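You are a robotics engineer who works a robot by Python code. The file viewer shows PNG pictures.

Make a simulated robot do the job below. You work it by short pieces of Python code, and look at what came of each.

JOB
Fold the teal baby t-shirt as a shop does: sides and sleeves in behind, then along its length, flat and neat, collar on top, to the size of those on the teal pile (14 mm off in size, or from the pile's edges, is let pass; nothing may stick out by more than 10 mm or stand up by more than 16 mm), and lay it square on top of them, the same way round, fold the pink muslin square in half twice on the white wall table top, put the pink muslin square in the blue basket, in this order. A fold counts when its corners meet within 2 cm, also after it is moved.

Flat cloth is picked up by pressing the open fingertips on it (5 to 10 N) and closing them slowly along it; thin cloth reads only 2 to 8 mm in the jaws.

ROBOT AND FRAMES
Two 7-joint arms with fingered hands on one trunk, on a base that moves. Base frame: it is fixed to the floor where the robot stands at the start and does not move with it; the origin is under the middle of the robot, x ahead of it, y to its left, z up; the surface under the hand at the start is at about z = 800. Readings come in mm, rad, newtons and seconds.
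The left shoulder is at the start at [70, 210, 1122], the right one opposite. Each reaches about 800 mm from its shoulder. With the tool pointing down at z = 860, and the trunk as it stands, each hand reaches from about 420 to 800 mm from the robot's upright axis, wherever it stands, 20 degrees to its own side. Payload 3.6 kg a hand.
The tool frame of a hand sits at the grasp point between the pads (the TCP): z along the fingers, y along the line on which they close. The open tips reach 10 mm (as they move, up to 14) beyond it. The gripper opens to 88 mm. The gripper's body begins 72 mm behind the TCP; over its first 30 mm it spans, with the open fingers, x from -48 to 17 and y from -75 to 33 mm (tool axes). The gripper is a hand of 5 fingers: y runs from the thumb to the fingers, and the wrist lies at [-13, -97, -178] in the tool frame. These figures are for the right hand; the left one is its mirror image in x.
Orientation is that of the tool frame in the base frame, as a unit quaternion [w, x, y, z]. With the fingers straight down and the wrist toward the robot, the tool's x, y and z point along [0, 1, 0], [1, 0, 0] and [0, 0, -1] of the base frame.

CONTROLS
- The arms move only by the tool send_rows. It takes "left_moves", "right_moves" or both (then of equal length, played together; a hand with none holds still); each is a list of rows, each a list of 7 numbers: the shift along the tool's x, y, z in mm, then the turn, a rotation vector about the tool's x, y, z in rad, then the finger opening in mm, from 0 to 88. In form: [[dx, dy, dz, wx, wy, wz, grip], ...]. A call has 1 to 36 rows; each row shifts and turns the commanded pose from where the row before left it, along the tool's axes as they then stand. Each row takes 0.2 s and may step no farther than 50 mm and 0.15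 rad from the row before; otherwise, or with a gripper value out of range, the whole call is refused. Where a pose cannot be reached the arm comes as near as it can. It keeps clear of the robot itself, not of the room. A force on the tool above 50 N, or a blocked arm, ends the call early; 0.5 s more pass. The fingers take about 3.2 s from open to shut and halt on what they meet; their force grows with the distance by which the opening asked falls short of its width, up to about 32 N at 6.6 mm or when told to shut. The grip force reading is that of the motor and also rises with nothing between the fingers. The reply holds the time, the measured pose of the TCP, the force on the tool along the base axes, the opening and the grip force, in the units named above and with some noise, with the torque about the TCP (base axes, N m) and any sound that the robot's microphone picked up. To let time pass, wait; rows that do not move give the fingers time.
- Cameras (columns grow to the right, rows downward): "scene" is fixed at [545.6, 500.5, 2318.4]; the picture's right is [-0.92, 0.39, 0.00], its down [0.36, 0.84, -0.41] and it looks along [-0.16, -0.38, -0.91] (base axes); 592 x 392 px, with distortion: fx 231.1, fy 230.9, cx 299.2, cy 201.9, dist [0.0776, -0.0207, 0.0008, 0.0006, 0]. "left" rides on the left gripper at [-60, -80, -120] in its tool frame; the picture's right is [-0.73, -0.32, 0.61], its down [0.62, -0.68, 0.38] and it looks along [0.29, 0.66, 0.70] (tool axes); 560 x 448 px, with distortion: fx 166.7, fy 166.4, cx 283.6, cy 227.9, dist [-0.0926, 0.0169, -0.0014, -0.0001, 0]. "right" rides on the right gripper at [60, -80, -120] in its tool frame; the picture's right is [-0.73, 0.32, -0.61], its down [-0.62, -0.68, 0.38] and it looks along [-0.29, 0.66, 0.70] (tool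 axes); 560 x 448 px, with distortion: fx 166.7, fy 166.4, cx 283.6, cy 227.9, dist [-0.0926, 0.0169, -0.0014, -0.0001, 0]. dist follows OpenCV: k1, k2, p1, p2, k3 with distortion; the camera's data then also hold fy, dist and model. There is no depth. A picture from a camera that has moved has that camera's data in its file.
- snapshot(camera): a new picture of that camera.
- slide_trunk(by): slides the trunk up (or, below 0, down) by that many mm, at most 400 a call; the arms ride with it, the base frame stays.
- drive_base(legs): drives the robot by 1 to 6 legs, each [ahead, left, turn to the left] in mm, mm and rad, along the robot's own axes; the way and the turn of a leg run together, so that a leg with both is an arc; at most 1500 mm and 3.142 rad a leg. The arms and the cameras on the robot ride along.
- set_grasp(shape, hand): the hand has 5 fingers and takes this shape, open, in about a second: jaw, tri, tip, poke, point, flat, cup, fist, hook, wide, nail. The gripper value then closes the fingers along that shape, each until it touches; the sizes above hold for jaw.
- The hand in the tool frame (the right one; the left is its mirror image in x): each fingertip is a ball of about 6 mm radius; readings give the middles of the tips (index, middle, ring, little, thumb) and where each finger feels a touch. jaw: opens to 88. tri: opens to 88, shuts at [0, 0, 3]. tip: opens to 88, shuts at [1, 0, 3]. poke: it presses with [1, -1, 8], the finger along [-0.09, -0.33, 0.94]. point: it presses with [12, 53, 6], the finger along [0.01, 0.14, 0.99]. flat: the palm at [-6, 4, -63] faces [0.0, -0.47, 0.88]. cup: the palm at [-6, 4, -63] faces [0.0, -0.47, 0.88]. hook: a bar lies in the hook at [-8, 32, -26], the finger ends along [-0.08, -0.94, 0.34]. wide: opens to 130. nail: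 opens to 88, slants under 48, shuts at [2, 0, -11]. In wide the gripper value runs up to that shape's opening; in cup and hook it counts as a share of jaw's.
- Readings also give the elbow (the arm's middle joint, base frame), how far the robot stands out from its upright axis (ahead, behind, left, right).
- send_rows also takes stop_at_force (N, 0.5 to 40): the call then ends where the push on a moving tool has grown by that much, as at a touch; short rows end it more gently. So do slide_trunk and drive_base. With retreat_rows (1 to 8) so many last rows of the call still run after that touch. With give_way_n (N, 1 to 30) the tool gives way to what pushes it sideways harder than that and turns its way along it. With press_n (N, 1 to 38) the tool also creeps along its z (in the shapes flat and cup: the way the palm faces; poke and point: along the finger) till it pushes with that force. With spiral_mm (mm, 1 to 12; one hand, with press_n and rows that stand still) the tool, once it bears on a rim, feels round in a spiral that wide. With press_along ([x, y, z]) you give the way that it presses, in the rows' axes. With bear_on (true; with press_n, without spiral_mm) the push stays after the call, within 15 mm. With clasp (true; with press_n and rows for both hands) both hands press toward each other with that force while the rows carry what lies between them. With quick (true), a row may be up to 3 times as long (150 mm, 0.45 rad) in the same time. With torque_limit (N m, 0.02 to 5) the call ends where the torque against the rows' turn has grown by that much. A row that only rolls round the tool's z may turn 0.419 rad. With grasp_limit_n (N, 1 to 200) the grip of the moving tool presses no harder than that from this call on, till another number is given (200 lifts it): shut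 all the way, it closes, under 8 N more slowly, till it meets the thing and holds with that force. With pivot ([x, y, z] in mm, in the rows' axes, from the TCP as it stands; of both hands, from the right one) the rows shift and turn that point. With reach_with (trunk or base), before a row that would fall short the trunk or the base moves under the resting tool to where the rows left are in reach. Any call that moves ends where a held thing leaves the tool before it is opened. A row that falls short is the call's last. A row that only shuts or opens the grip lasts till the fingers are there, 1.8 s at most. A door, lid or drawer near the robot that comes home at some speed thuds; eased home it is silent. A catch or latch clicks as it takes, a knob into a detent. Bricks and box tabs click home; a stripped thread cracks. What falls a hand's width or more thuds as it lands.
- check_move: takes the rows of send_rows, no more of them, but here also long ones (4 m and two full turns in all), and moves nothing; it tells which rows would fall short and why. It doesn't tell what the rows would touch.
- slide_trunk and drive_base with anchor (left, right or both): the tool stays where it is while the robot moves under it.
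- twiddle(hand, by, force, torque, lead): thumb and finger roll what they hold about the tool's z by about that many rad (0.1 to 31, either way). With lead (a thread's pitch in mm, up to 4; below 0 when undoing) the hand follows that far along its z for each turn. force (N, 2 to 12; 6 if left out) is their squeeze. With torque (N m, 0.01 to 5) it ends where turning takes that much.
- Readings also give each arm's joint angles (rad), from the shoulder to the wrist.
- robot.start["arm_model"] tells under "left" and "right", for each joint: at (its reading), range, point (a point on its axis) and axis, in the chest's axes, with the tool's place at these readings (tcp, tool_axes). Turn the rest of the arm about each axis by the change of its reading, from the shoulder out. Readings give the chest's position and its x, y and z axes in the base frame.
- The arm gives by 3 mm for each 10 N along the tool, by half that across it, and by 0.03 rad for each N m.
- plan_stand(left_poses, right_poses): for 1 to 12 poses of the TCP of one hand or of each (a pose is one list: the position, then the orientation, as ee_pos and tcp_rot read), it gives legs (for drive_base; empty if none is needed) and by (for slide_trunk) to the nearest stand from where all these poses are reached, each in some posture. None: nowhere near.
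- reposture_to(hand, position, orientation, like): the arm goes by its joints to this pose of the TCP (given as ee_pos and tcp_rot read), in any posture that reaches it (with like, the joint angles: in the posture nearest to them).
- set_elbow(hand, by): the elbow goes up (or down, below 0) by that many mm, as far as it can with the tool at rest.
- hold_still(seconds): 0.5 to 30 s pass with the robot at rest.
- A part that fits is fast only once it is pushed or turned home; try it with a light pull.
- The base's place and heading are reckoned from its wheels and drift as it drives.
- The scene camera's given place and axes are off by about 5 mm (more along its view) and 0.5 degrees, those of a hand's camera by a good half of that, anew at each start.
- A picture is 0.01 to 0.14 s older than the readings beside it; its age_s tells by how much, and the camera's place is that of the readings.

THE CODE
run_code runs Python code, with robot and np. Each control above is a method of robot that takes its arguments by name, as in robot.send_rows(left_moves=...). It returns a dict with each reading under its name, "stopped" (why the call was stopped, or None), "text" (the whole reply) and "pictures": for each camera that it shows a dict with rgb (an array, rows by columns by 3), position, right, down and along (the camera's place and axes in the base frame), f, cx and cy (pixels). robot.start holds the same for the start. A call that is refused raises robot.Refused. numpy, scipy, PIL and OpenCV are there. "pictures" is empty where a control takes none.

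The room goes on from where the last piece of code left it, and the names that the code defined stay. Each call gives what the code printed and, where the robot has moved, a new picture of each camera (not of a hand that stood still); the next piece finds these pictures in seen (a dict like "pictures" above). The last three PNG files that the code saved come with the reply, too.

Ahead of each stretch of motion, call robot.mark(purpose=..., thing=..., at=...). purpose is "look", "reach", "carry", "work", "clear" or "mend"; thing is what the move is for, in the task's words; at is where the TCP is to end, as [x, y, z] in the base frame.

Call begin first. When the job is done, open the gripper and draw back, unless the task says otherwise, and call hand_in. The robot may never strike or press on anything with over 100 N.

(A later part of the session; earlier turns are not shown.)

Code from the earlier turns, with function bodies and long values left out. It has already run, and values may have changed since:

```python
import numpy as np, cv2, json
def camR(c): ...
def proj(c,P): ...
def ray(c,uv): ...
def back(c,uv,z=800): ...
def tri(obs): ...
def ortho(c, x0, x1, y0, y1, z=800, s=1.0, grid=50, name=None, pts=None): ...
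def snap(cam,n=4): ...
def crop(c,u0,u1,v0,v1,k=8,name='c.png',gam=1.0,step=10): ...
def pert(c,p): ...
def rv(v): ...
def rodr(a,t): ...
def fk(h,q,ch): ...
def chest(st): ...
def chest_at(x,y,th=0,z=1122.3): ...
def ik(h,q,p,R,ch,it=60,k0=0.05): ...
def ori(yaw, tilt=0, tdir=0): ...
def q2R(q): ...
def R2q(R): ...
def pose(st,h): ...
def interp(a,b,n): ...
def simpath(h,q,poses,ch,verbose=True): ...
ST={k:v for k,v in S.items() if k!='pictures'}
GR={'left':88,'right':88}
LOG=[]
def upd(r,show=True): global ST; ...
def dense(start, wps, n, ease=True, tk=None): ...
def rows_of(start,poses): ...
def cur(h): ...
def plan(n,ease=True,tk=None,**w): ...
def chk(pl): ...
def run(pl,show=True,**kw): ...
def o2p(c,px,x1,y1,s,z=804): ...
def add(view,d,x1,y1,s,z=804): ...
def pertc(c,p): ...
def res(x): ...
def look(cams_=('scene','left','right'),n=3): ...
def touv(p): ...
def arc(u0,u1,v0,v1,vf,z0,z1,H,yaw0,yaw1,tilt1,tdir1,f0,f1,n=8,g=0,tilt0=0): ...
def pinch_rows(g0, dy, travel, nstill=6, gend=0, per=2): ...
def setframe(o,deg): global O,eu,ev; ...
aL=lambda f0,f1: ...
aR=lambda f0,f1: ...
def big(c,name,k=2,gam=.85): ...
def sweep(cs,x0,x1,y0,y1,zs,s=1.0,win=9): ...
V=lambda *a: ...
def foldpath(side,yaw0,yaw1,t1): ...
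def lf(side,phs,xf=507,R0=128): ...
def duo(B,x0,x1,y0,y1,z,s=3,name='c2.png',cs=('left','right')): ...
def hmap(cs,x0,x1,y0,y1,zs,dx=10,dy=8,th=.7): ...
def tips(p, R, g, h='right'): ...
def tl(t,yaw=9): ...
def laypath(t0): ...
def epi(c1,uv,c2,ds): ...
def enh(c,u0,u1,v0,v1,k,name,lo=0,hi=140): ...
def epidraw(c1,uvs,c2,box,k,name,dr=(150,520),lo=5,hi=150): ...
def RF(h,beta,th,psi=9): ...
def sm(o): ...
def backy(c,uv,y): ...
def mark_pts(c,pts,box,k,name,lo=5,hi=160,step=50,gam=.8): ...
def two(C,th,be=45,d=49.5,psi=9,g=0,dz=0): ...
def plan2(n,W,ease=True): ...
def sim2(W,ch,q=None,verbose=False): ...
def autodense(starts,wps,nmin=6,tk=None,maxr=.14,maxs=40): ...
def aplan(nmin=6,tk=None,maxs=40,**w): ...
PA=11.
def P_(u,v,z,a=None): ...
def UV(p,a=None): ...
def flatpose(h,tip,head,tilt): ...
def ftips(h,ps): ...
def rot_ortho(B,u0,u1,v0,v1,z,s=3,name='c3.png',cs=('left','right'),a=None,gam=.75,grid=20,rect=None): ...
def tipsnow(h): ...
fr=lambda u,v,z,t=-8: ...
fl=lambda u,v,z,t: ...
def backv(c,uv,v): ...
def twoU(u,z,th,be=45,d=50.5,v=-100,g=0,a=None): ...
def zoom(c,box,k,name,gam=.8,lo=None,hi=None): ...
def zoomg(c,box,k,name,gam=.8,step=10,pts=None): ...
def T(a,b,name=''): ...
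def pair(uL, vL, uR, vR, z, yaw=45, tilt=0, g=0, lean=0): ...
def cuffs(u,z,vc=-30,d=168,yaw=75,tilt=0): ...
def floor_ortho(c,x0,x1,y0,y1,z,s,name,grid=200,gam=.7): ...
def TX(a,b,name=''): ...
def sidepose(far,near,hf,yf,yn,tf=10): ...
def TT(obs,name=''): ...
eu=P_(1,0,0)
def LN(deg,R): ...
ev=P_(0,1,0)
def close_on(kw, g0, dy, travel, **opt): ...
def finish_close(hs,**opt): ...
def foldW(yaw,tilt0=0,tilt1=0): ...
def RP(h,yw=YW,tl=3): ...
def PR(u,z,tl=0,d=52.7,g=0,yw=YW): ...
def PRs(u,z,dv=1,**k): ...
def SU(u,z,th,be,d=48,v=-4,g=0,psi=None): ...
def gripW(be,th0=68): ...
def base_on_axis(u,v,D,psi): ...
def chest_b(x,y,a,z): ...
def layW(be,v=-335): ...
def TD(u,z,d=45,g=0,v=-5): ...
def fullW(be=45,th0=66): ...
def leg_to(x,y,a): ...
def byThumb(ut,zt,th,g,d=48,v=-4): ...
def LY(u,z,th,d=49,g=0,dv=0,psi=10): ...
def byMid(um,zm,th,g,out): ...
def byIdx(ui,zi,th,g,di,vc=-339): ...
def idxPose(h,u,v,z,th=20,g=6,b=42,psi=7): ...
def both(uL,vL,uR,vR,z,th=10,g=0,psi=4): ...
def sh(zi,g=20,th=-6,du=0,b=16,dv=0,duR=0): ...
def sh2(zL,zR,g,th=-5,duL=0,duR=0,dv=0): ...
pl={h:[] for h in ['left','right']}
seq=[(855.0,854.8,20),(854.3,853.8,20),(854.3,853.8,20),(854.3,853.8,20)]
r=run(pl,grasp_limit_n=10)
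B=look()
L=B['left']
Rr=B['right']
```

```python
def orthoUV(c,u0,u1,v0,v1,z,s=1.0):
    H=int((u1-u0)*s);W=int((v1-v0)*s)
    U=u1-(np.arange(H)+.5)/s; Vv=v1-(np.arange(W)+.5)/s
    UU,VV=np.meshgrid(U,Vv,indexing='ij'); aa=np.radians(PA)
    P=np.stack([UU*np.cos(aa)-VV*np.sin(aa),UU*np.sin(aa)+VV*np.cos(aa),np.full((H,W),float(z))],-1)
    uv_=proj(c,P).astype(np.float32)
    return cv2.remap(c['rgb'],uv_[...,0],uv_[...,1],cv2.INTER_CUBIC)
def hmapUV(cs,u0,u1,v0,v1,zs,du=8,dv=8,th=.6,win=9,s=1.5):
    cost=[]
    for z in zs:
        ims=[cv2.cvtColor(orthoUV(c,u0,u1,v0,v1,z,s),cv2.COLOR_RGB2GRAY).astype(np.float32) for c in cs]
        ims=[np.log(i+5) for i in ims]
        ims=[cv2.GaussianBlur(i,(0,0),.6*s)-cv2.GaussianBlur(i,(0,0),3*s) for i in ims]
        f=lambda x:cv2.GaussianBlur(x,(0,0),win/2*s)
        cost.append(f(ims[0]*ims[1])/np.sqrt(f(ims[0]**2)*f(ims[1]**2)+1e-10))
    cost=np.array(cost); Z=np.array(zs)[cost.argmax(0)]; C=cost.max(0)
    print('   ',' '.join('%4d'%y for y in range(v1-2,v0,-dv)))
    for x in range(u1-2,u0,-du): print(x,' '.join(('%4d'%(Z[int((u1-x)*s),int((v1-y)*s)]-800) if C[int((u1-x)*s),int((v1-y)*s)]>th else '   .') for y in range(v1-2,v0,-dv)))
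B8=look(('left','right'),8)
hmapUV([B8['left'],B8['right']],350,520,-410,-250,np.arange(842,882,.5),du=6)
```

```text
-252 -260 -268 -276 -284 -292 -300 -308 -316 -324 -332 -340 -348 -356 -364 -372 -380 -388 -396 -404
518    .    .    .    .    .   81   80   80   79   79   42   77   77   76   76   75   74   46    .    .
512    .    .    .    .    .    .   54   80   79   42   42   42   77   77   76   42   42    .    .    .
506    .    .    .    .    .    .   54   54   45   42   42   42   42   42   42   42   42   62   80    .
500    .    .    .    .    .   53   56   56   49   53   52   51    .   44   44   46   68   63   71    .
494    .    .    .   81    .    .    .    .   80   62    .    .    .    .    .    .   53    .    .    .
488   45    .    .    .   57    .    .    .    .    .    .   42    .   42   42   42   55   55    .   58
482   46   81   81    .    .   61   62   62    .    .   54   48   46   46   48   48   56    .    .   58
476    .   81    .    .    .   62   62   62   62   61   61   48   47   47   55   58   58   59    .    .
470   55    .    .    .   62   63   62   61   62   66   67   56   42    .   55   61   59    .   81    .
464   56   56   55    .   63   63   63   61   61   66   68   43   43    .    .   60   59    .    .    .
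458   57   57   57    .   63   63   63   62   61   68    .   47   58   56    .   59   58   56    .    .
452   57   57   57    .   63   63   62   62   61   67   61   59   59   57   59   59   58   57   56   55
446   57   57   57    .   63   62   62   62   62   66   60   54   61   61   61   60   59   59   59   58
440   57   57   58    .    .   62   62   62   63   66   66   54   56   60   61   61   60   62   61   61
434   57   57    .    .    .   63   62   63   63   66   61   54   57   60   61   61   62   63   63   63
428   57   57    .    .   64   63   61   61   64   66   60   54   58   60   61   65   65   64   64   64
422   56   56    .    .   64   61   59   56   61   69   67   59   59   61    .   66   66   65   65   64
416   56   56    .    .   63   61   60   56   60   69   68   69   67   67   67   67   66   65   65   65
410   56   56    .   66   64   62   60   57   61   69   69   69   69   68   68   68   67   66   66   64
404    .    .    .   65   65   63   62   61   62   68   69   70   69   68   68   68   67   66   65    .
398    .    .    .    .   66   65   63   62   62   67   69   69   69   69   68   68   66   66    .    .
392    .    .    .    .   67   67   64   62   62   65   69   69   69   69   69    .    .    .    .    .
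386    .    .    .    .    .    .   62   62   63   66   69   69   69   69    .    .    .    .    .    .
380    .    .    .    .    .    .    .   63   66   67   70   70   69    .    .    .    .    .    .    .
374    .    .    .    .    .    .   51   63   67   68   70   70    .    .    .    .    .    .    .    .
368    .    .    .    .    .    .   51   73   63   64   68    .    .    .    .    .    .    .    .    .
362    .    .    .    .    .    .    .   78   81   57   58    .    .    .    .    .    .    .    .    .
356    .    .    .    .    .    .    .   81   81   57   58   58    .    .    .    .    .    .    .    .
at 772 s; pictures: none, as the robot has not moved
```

```python
def camfrom(c,st_now,st_old,h):
    p1,R1=pose(st_now,h); p0,R0=pose(st_old,h); Q=R0@R1.T
    d=dict(c); d['position']=p0+Q@(np.array(c['position'])-p1)
    for k in ['right','down','along']: d[k]=Q@np.array(c[k])
    return d
old=[s for s in LOG if abs(s['t']-767.6)<.05][0]
Lo=camfrom(L,ST,old,'left'); Ro=camfrom(Rr,ST,old,'right')
TT([(Lo,(466,292.5)),(Ro,(212,342))],'star1 old')
TT([(Lo,(387,343)),(Ro,(119.5,320))],'crater small old')
TT([(Lo,(460,379)),(Ro,(120,386))],'crater big old')
TT([(Lo,(394,197)),(Ro,(270,243))],'neck R old')
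TT([(Lo,(301,229)),(Ro,(185,196))],'neck L old')
TT([(Lo,(356,219)),(Ro,(230,230))],'R flap inner old')
print(list(L.keys()))
```

```text
star1 old [ 394. -362.  868.] [[0.4, 0.4], [0.2, -0.5]]
crater small old [ 393. -304.  864.] [[0.1, 0.1], [0.1, -0.1]]
crater big old [ 367. -324.  871.] [[0.1, 0.1], [0.1, -0.1]]
neck R old [ 478. -384.  861.] [[-0.0, -0.1], [-0.0, 0.1]]
neck L old [ 497. -298.  864.] [[1.1, 1.9], [0.9, -2.1]]
R flap inner old [ 481. -346.  856.] [[0.3, 0.6], [0.3, -0.6]]
['position', 'right', 'down', 'along', 'f', 'cx', 'cy', 'fy', 'dist', 'model', 'age_s', 'rgb', 'state']
at 772 s; pictures: none, as the robot has not moved
```

```python
W={h:[(cur(h)[0]+V(0,0,9)+eu*2,cur(h)[1],0)] for h in ['left','right']}
pl=plan(5,**W)
robot.mark(purpose='work',thing='teal baby t-shirt shoulders',at=W['right'][0][0].round().tolist())
r=run(pl)
print(tipsnow('left'),tipsnow('right'))
B=look(); L=B['left']; Rr=B['right']
zoomg(L,(250,160,460,320),5,'c1.png'); zoomg(Rr,(110,160,320,320),5,'c2.png')
```

```text
t 773.3 stopped None
  left [537.3, -174.1, 866.2] F [1.1, -0.8, -0.6] open 0.0 ff 5.4 elbow [223.0, 58.0, 1096.0]
  right [543.5, -300.7, 866.9] F [-0.2, 1.1, 0.6] open 5.1 ff 10.1 elbow [326.0, -622.0, 1037.0]
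  err left [-0.1 -0.1 -0.2] deg 0.0
  err right [-0.1 -0.1  0.6] deg 0.0
[[498.1, -280.5, 863.1], [496.7, -265.6, 860.3], [496.8, -251.3, 859.9], [498.5, -237.4, 866.0], [490.6, -274.5, 863.2]] [[482.3, -394.5, 865.6], [480.0, -408.0, 861.7], [474.2, -420.5, 860.9], [473.8, -436.1, 868.1], [476.5, -398.9, 867.2]]
at 774 s; pictures: scene, right, left, c1.png, c2.png
```

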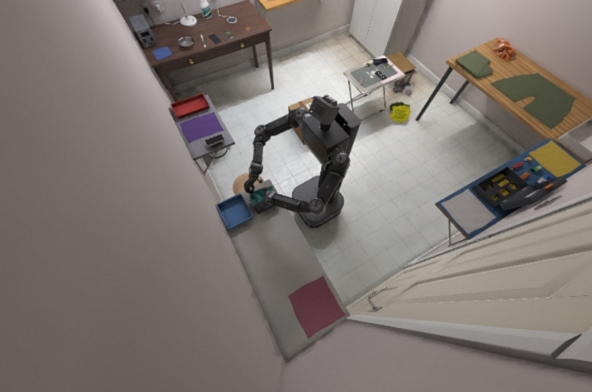

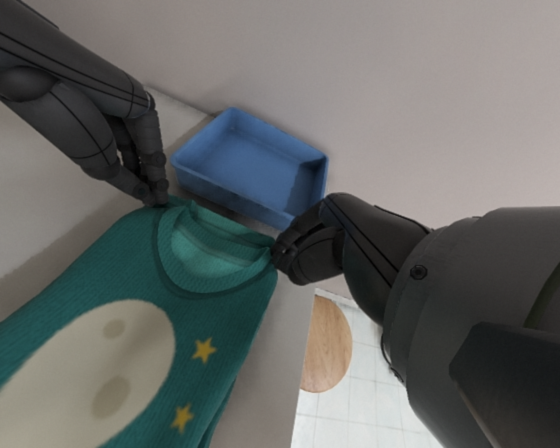

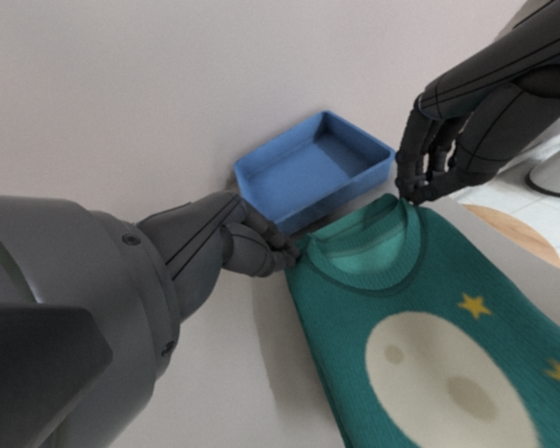

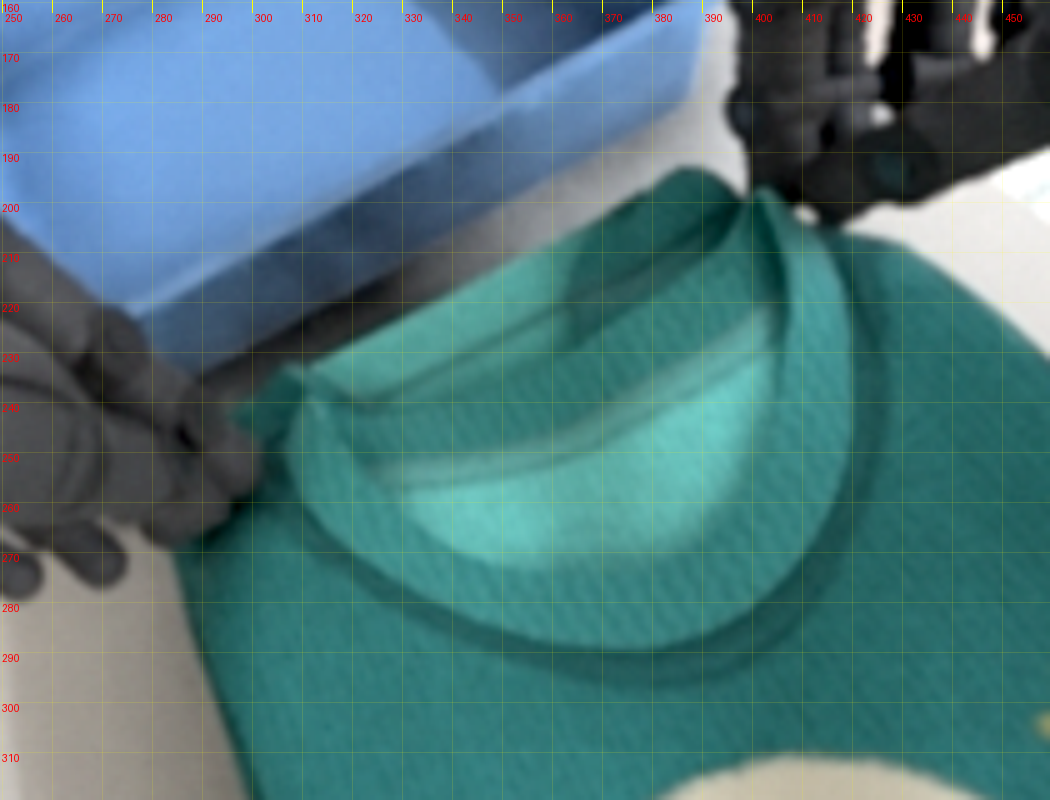

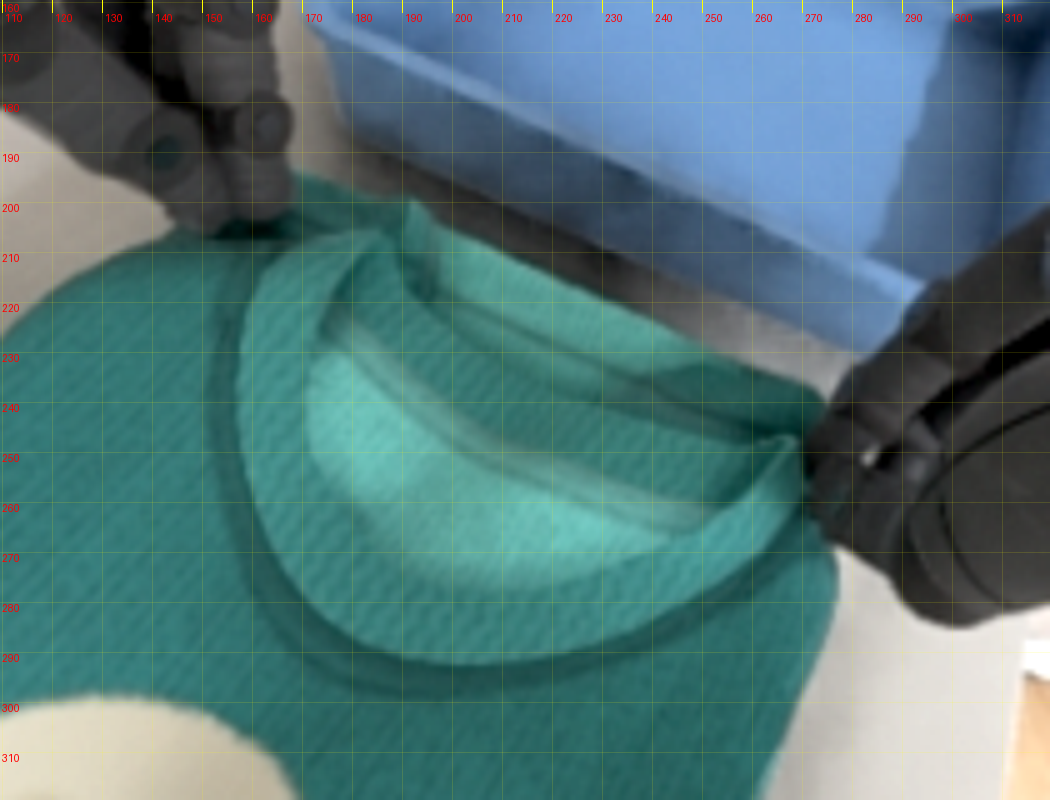

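```python
pR,RR_,_=cur('right'); pL,RL,_=cur('left')
W={'left':[(pL+V(0,0,22)+ev*10,RL,0),(P_(492,-195,915),RF('left',28,0,PA-3),10)],'right':[(pR+eu*5+V(0,0,1.5),RR_,0),(pR+eu*10+V(0,0,3),RR_,0)]}
pl=plan(8,tk=[0,.35,1],**W); chk(pl)
robot.mark(purpose='work',thing='teal baby t-shirt collar',at=W['right'][-1][0].round().tolist())
r=run(pl)
print(tipsnow('left'),tipsnow('right'))
B=look(); L=B['left']; Rr=B['right']
big(L,'c1.png'); zoomg(Rr,(110,160,320,320),5,'c2.png')
```

```text
left_moves max step 22.1 rot 0.074
right_moves max step 2.3 rot 0.000
every row is in reach
left fingertips at the last pose, as now bent (base frame): [[522.0, -104.0, 916.0], [521.0, -90.0, 907.0], [520.0, -77.0, 903.0], [519.0, -61.0, 907.0], [518.0, -97.0, 914.0]]
right fingertips at the last pose, as now bent (base frame): [[559.0, -294.0, 869.0], [559.0, -307.0, 865.0], [555.0, -321.0, 863.0], [558.0, -336.0, 870.0], [553.0, -299.0, 871.0]]
t 777.9 stopped stopped in row 5 (right hand): the held thing left the tool; the commanded pose is now the measured one
  left [531.6, -149.3, 898.5] F [0.5, -0.7, -0.8] open 7.8 ff 0.1 elbow [203.0, 86.0, 1106.0]
  right [550.3, -298.6, 868.7] F [-0.4, 0.5, 1.1] open 0.0 ff 7.1 elbow [328.0, -618.0, 1039.0]
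  err left [ 11.4 -51.8 -16.5] deg 9.0
  err right [-3.   0.2 -1.2] deg 0.2
[[502.9, -257.4, 896.8], [501.9, -239.8, 891.8], [502.3, -226.8, 890.0], [505.6, -212.6, 895.2], [482.1, -245.7, 897.1]] [[488.4, -393.2, 865.7], [483.8, -406.1, 862.2], [477.3, -420.5, 862.3], [477.3, -434.7, 870.2], [479.6, -397.7, 865.8]]
at 778 s; pictures: scene, right, left, c1.png, c2.png
```

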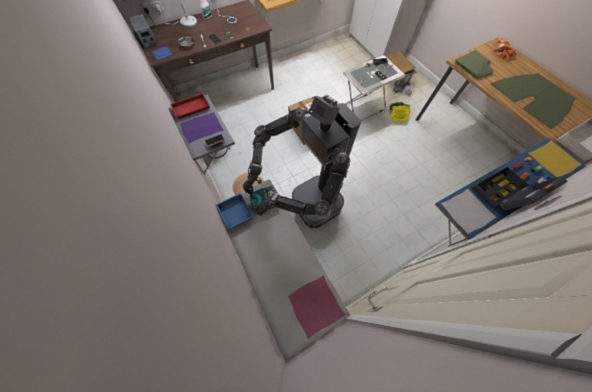

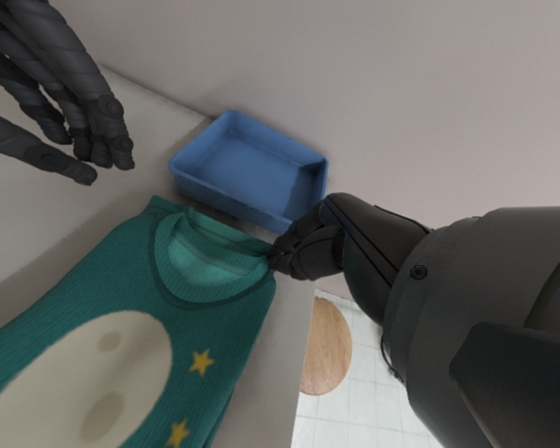

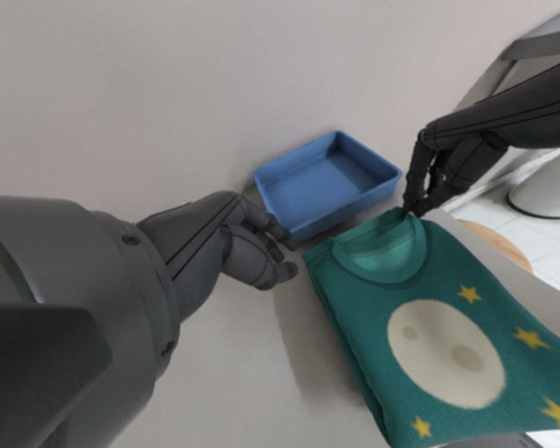

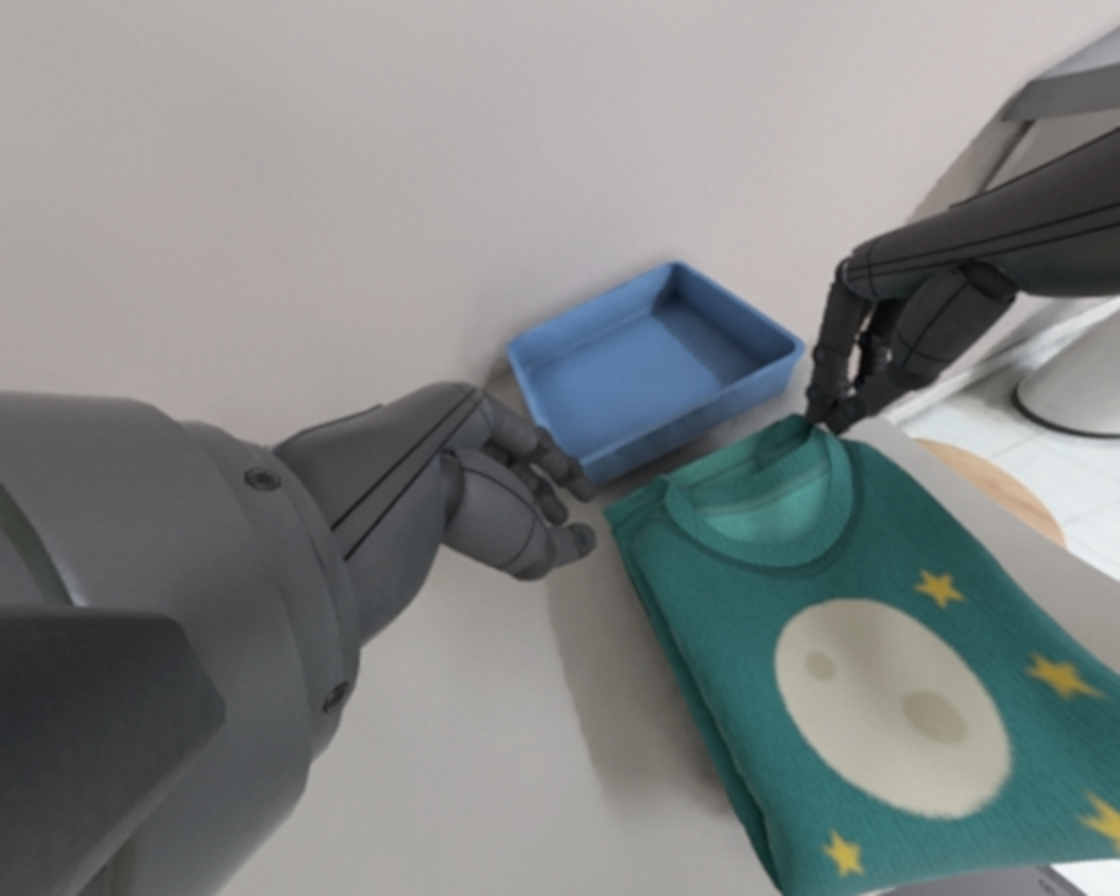

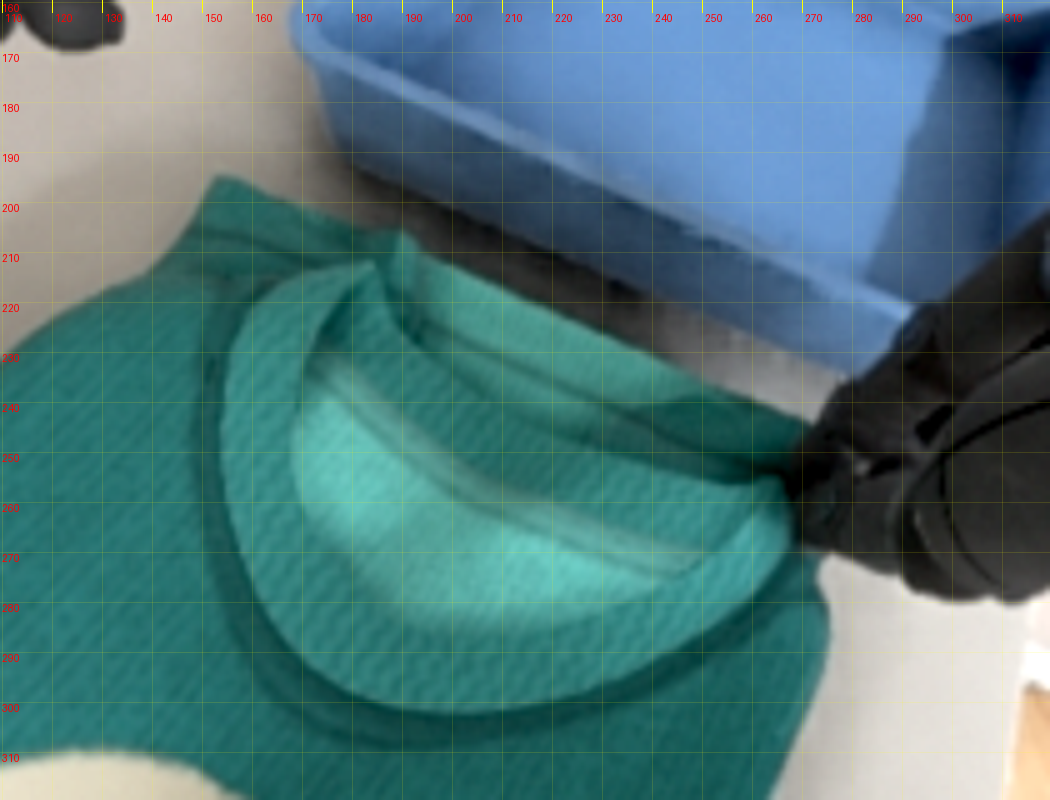

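```python
B8=look(('left','right'),6); L=B8['left']; Rr=B8['right']
zoomg(L,(290,190,450,300),7,'c1.png')
rot_ortho(B8,320,550,-430,-230,857,s=3,name='c3.png')
hmapUV([L,Rr],440,520,-410,-250,np.arange(842,882,.5),du=6)
```

```text
-252 -260 -268 -276 -284 -292 -300 -308 -316 -324 -332 -340 -348 -356 -364 -372 -380 -388 -396 -404
518   44   44    .    .   58   57   53   53   42   42   42   42    .    .   56   42   42    .    .    .
512   43   43   43    .    .    .   53   53   42   42   42   42    .    .    .   42   42   42    .    .
506   42   42   43    .    .    .    .   54   48   43   42   42   42    .    .   44   43   42    .    .
500    .   72    .   49    .   58    .    .   54   53   44   42   42   43   45   45   48   74    .    .
494    .   73    .    .    .   60    .    .   56   66   49   42   44   46   46   49   57   72    .    .
488    .   74    .    .   61   62    .    .    .   54   54   48   42   44   45   57   59    .    .    .
482   75   75    .    .   62   63   64   64    .   54   54   52   50   50   51   59   59    .    .   53
476   76   76    .    .   63   63    .   58   59   59   55   55   55   56   57   60   61    .    .   53
470   76   77    .    .   62   62   61   59   58   59   60   60   61   63   57   63   62   60   58   55
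464   49   77    .    .   62   62   61   60   59   57   61   60   61   61   56    .   61   60   58   57
458   50    .    .    .   62   61   61   60   59   54   57   59   60   60   56   59   60   60   58   58
452   50    .    .    .   62   61   61   60   59   54   56   59   60   57   58   60   60   60   59   59
446   78    .    .    .   63   61   60   60   60   59   54   61   61   61   61   61   61   60   61   61
at 778 s; pictures: c1.png, c3.png
```

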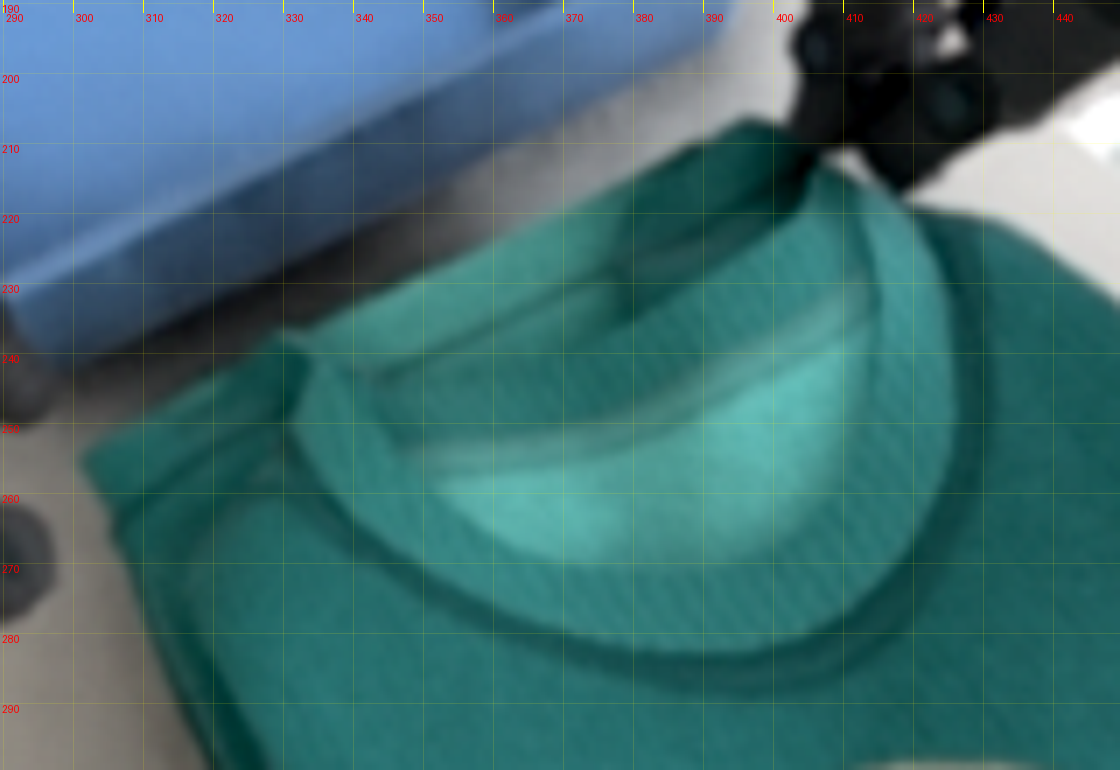

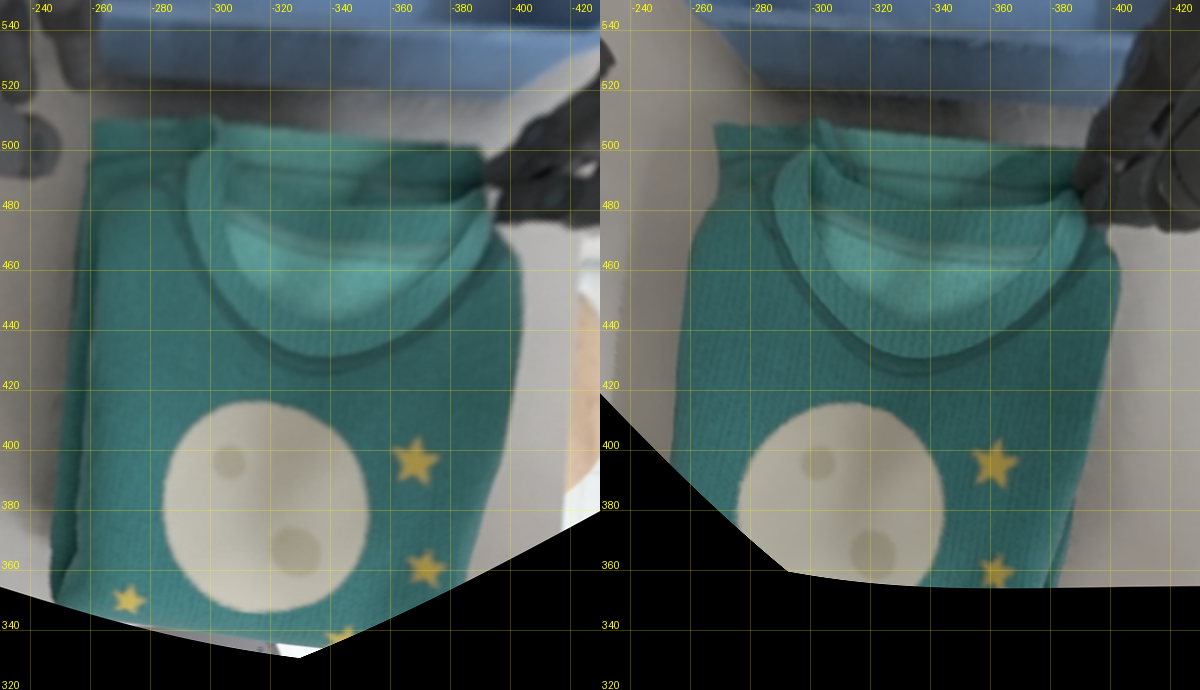

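```python
pR,RR_,_=cur('right')
tgt=idxPose('right',489.5,-346,865,-3,24,0,PA-3)
mid=idxPose('right',489,-368,884,-4,24,7,PA-7)
W={'left':[(P_(492,-215,910),RF('left',25,-2,PA-3),24),(P_(490,-185,915),RF('left',30,0,PA-3),24),(P_(490,-180,915),RF('left',30,0,PA-3),24)],
   'right':[(pR+V(0,0,12),RR_,24),mid,tgt]}
pl=plan(12,tk=[0,.25,.6,1],**W); chk(pl)
print(np.round(UV(tips(*tgt)),1))
robot.mark(purpose='mend',thing='teal baby t-shirt collar',at=tgt[0].round().tolist())
r=run(pl)
print(tipsnow('right'))
B=look(); L=B['left']; Rr=B['right']
big(L,'c1.png'); zoomg(Rr,(190,170,370,320),6,'c2.png')
```

```text
left_moves max step 14.1 rot 0.038
right_moves max step 16.2 rot 0.071
every row is in reach
left fingertips at the last pose, as now bent (base frame): [[527.0, -91.0, 915.0], [524.0, -75.0, 907.0], [521.0, -63.0, 903.0], [521.0, -47.0, 906.0], [505.0, -84.0, 913.0]]
right fingertips at the last pose, as now bent (base frame): [[533.0, -249.0, 865.0], [534.0, -263.0, 865.0], [532.0, -278.0, 870.0], [536.0, -289.0, 880.0], [526.0, -256.0, 867.0]]
[[ 489.5 -346.   865. ]
 [ 488.8 -359.1  865.1]
 [ 489.2 -373.   867.7]
 [ 490.1 -386.2  879. ]
 [ 452.5 -348.6  868.8]]
t 781.5 stopped None
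  left [515.8, -83.2, 915.2] F [1.0, -1.3, -0.5] open 23.5 ff 0.0 elbow [144.0, 132.0, 1108.0]
  right [529.8, -254.0, 869.4] F [-0.2, 0.6, 0.4] open 22.1 ff 0.1 elbow [360.0, -559.0, 1099.0]
  err left [ 0.5 -0.   0.2] deg 0.2
  err right [ 0.3 -0.8 -0. ] deg 0.4
[[489.9, -346.2, 866.1], [488.8, -360.6, 865.0], [487.9, -374.2, 868.3], [490.3, -387.3, 878.4], [452.7, -349.3, 866.9]]
at 782 s; pictures: scene, right, left, c1.png, c2.png
```

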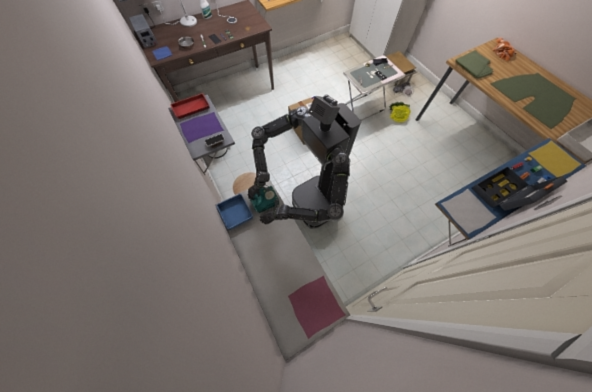

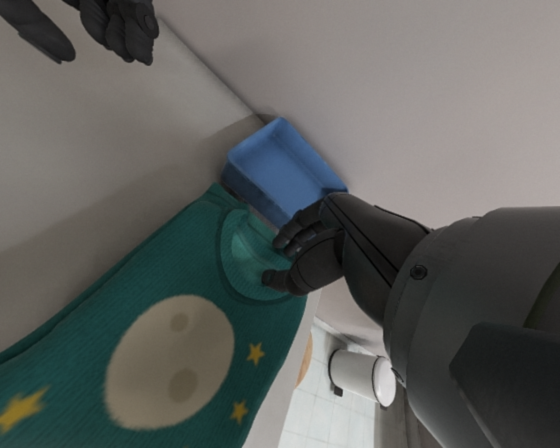

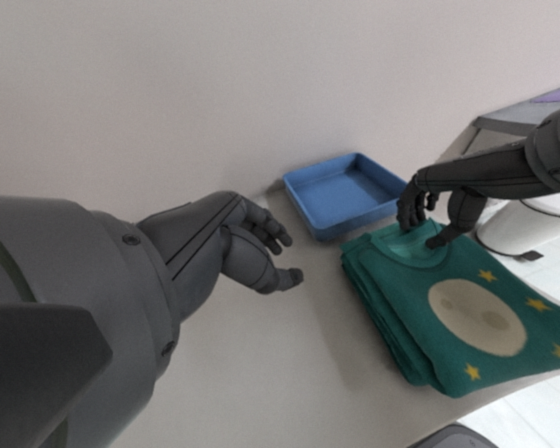

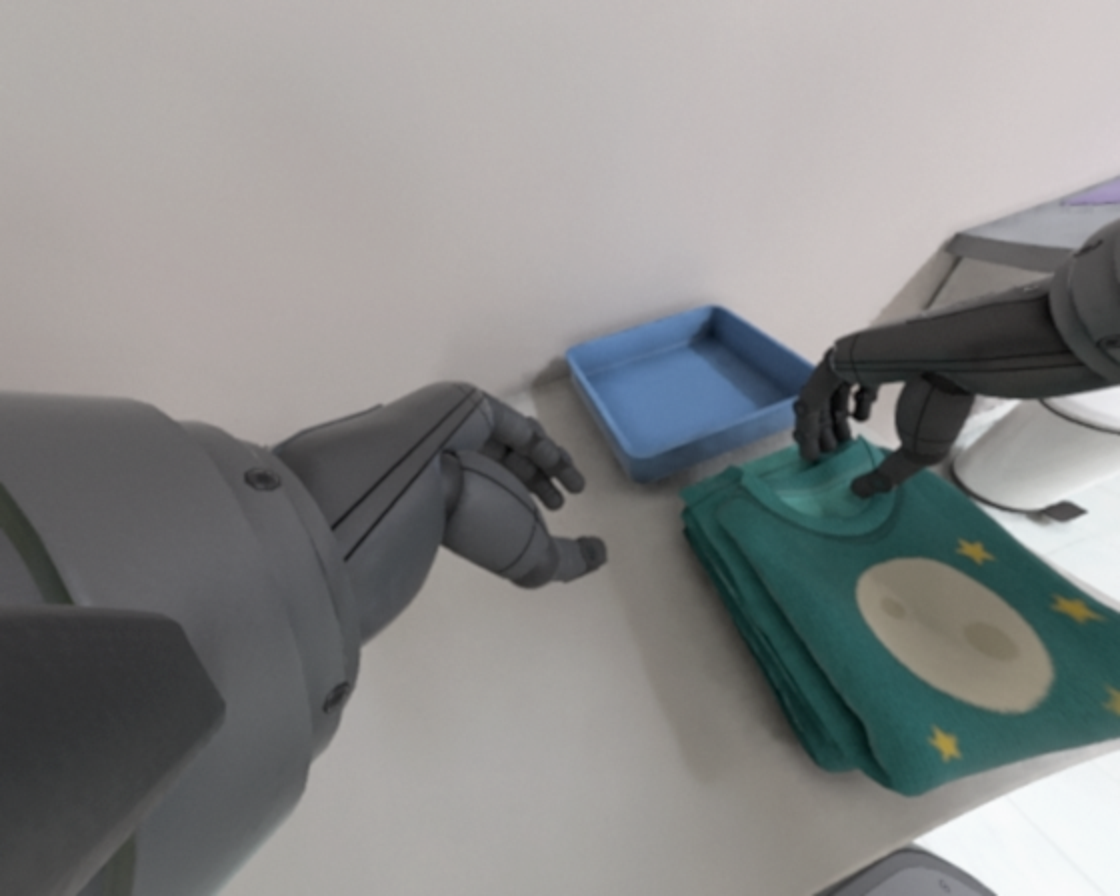

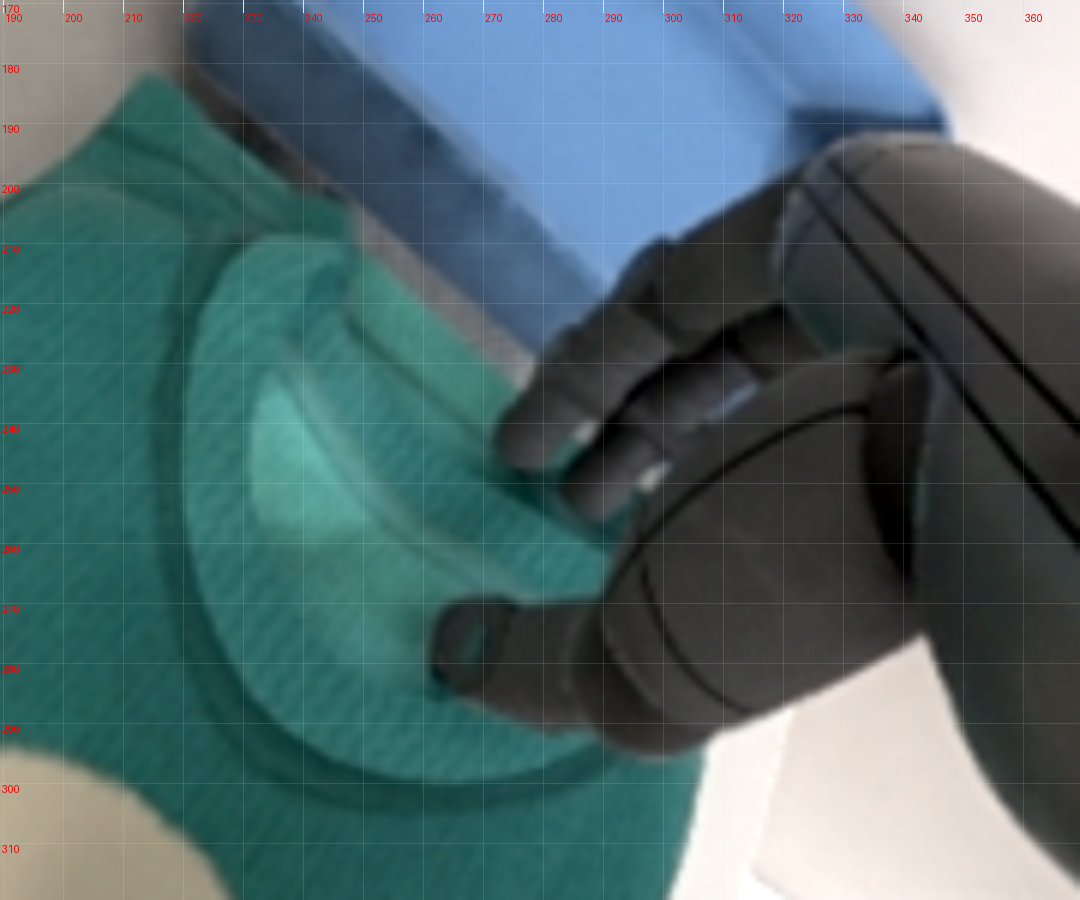

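```python
robot.mark(purpose='work',thing='teal baby t-shirt collar',at=[530,-254,855])
rows=[[0,0,2.0,-0.009,0,0,24]]*4+[[0,0,0,0,0,0,24]]*4
# check the sign of the small tilt
p,R,_=cur('right'); R2=R@rv([-0.036,0,0]); print(np.round(UV(tips(p,R,24))[[0,4]],1),np.round(UV(tips(p,R2,24))[[0,4]],1))
if tips(p,R2,24)[0][2]>tips(p,R,24)[0][2]: rows=[[0,0,2.0,0.009,0,0,24]]*4+[[0,0,0,0,0,0,24]]*4
r=robot.send_rows(right_moves=rows,press_n=6); upd(r); GR['right']=24
print(tipsnow('right'),r.get('right_touch'),r.get('right_mean force'))
B=look(); L=B['left']; Rr=B['right']
zoomg(L,(340,190,500,290),7,'c1.png'); zoomg(Rr,(190,170,370,320),6,'c2.png')
```

```text
[[ 489.6 -346.9  865. ]
 [ 452.6 -349.4  868.8]] [[ 489.8 -346.9  865.6]
 [ 452.6 -349.4  868.1]]
t 783.8 stopped None
  left [515.5, -83.5, 915.4] F [1.0, -1.0, -0.6] open 23.5 ff 0.0 elbow [145.0, 132.0, 1107.0]
  right [528.7, -254.1, 854.9] F [0.6, -0.7, 5.2] open 24.1 ff 0.2 elbow [358.0, -553.0, 1092.0]
[[488.7, -346.1, 850.9], [487.6, -360.6, 850.4], [486.8, -374.1, 853.3], [489.5, -387.2, 863.4], [452.8, -349.5, 853.7]] None [0.66, -0.32, 4.45]
at 784 s; pictures: scene, right, c1.png, c2.png
```

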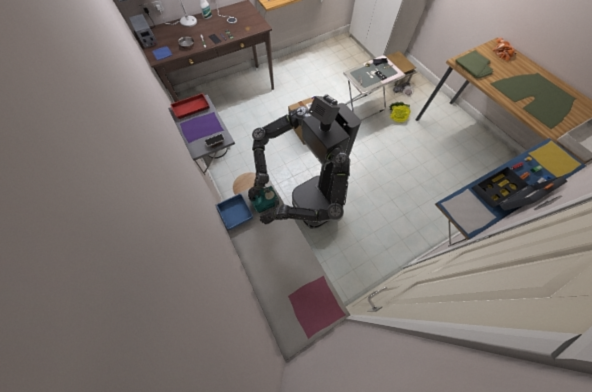

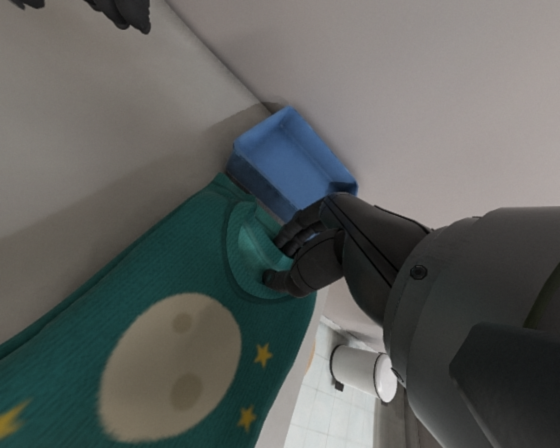

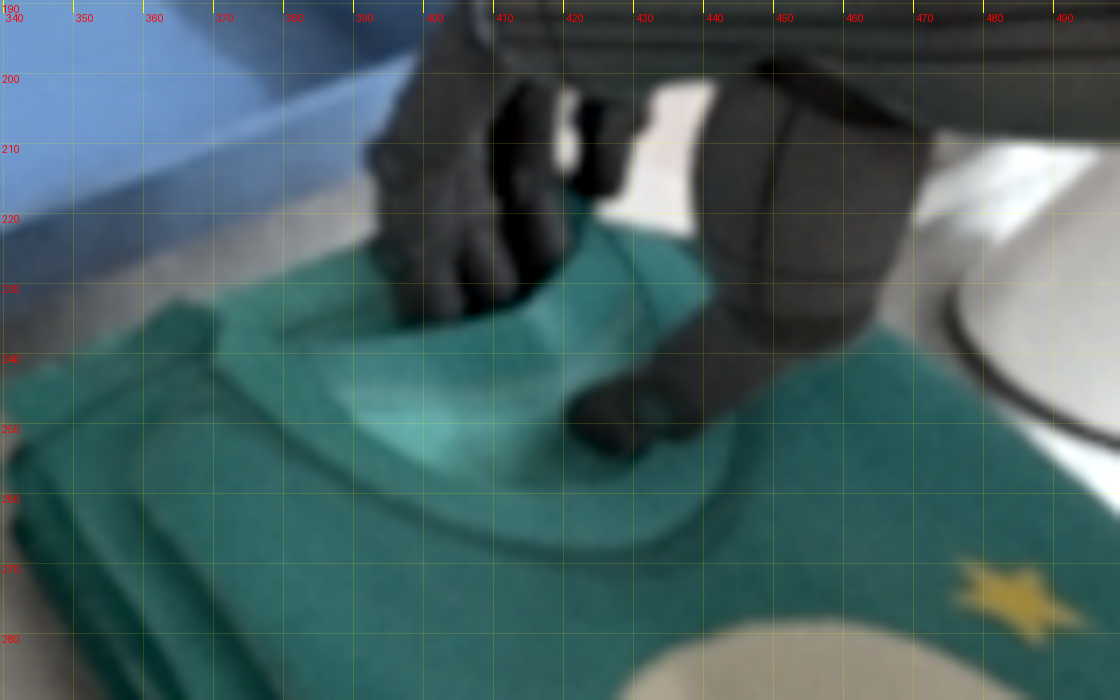

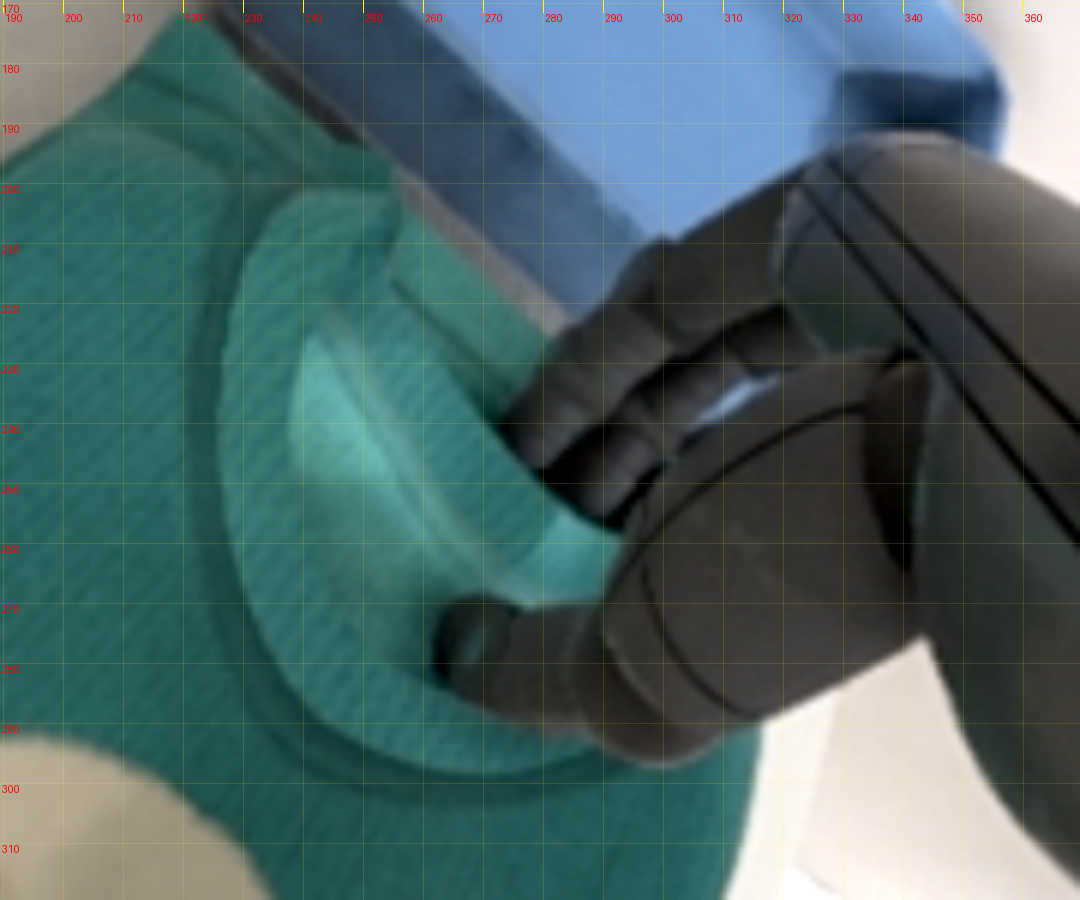

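```python
rows=pinch_rows(24,1,12,nstill=1)
r=robot.send_rows(right_moves=rows,press_n=6,grasp_limit_n=10); upd(r); finish_close(['right'])
print(tipsnow('right'),r.get('right_touch'),ST.get('right_mean force'))
B=look(); L=B['left']; Rr=B['right']
zoomg(L,(340,190,500,290),7,'c1.png'); zoomg(Rr,(190,170,370,320),6,'c2.png')
```

```text
t 787.3 stopped None
  left [515.3, -83.2, 915.5] F [0.9, -1.2, -0.4] open 23.5 ff 0.0 elbow [145.0, 131.0, 1107.0]
  right [539.4, -252.0, 854.3] F [-2.2, 0.8, 5.0] open 0.0 ff 10.0 elbow [358.0, -548.0, 1091.0]
[[483.2, -344.3, 851.3], [482.7, -360.0, 850.9], [479.0, -373.7, 854.3], [480.0, -386.2, 863.9], [473.2, -350.2, 852.5]] None [-2.26, 1.88, 6.88]
at 788 s; pictures: scene, right, c1.png, c2.png
```

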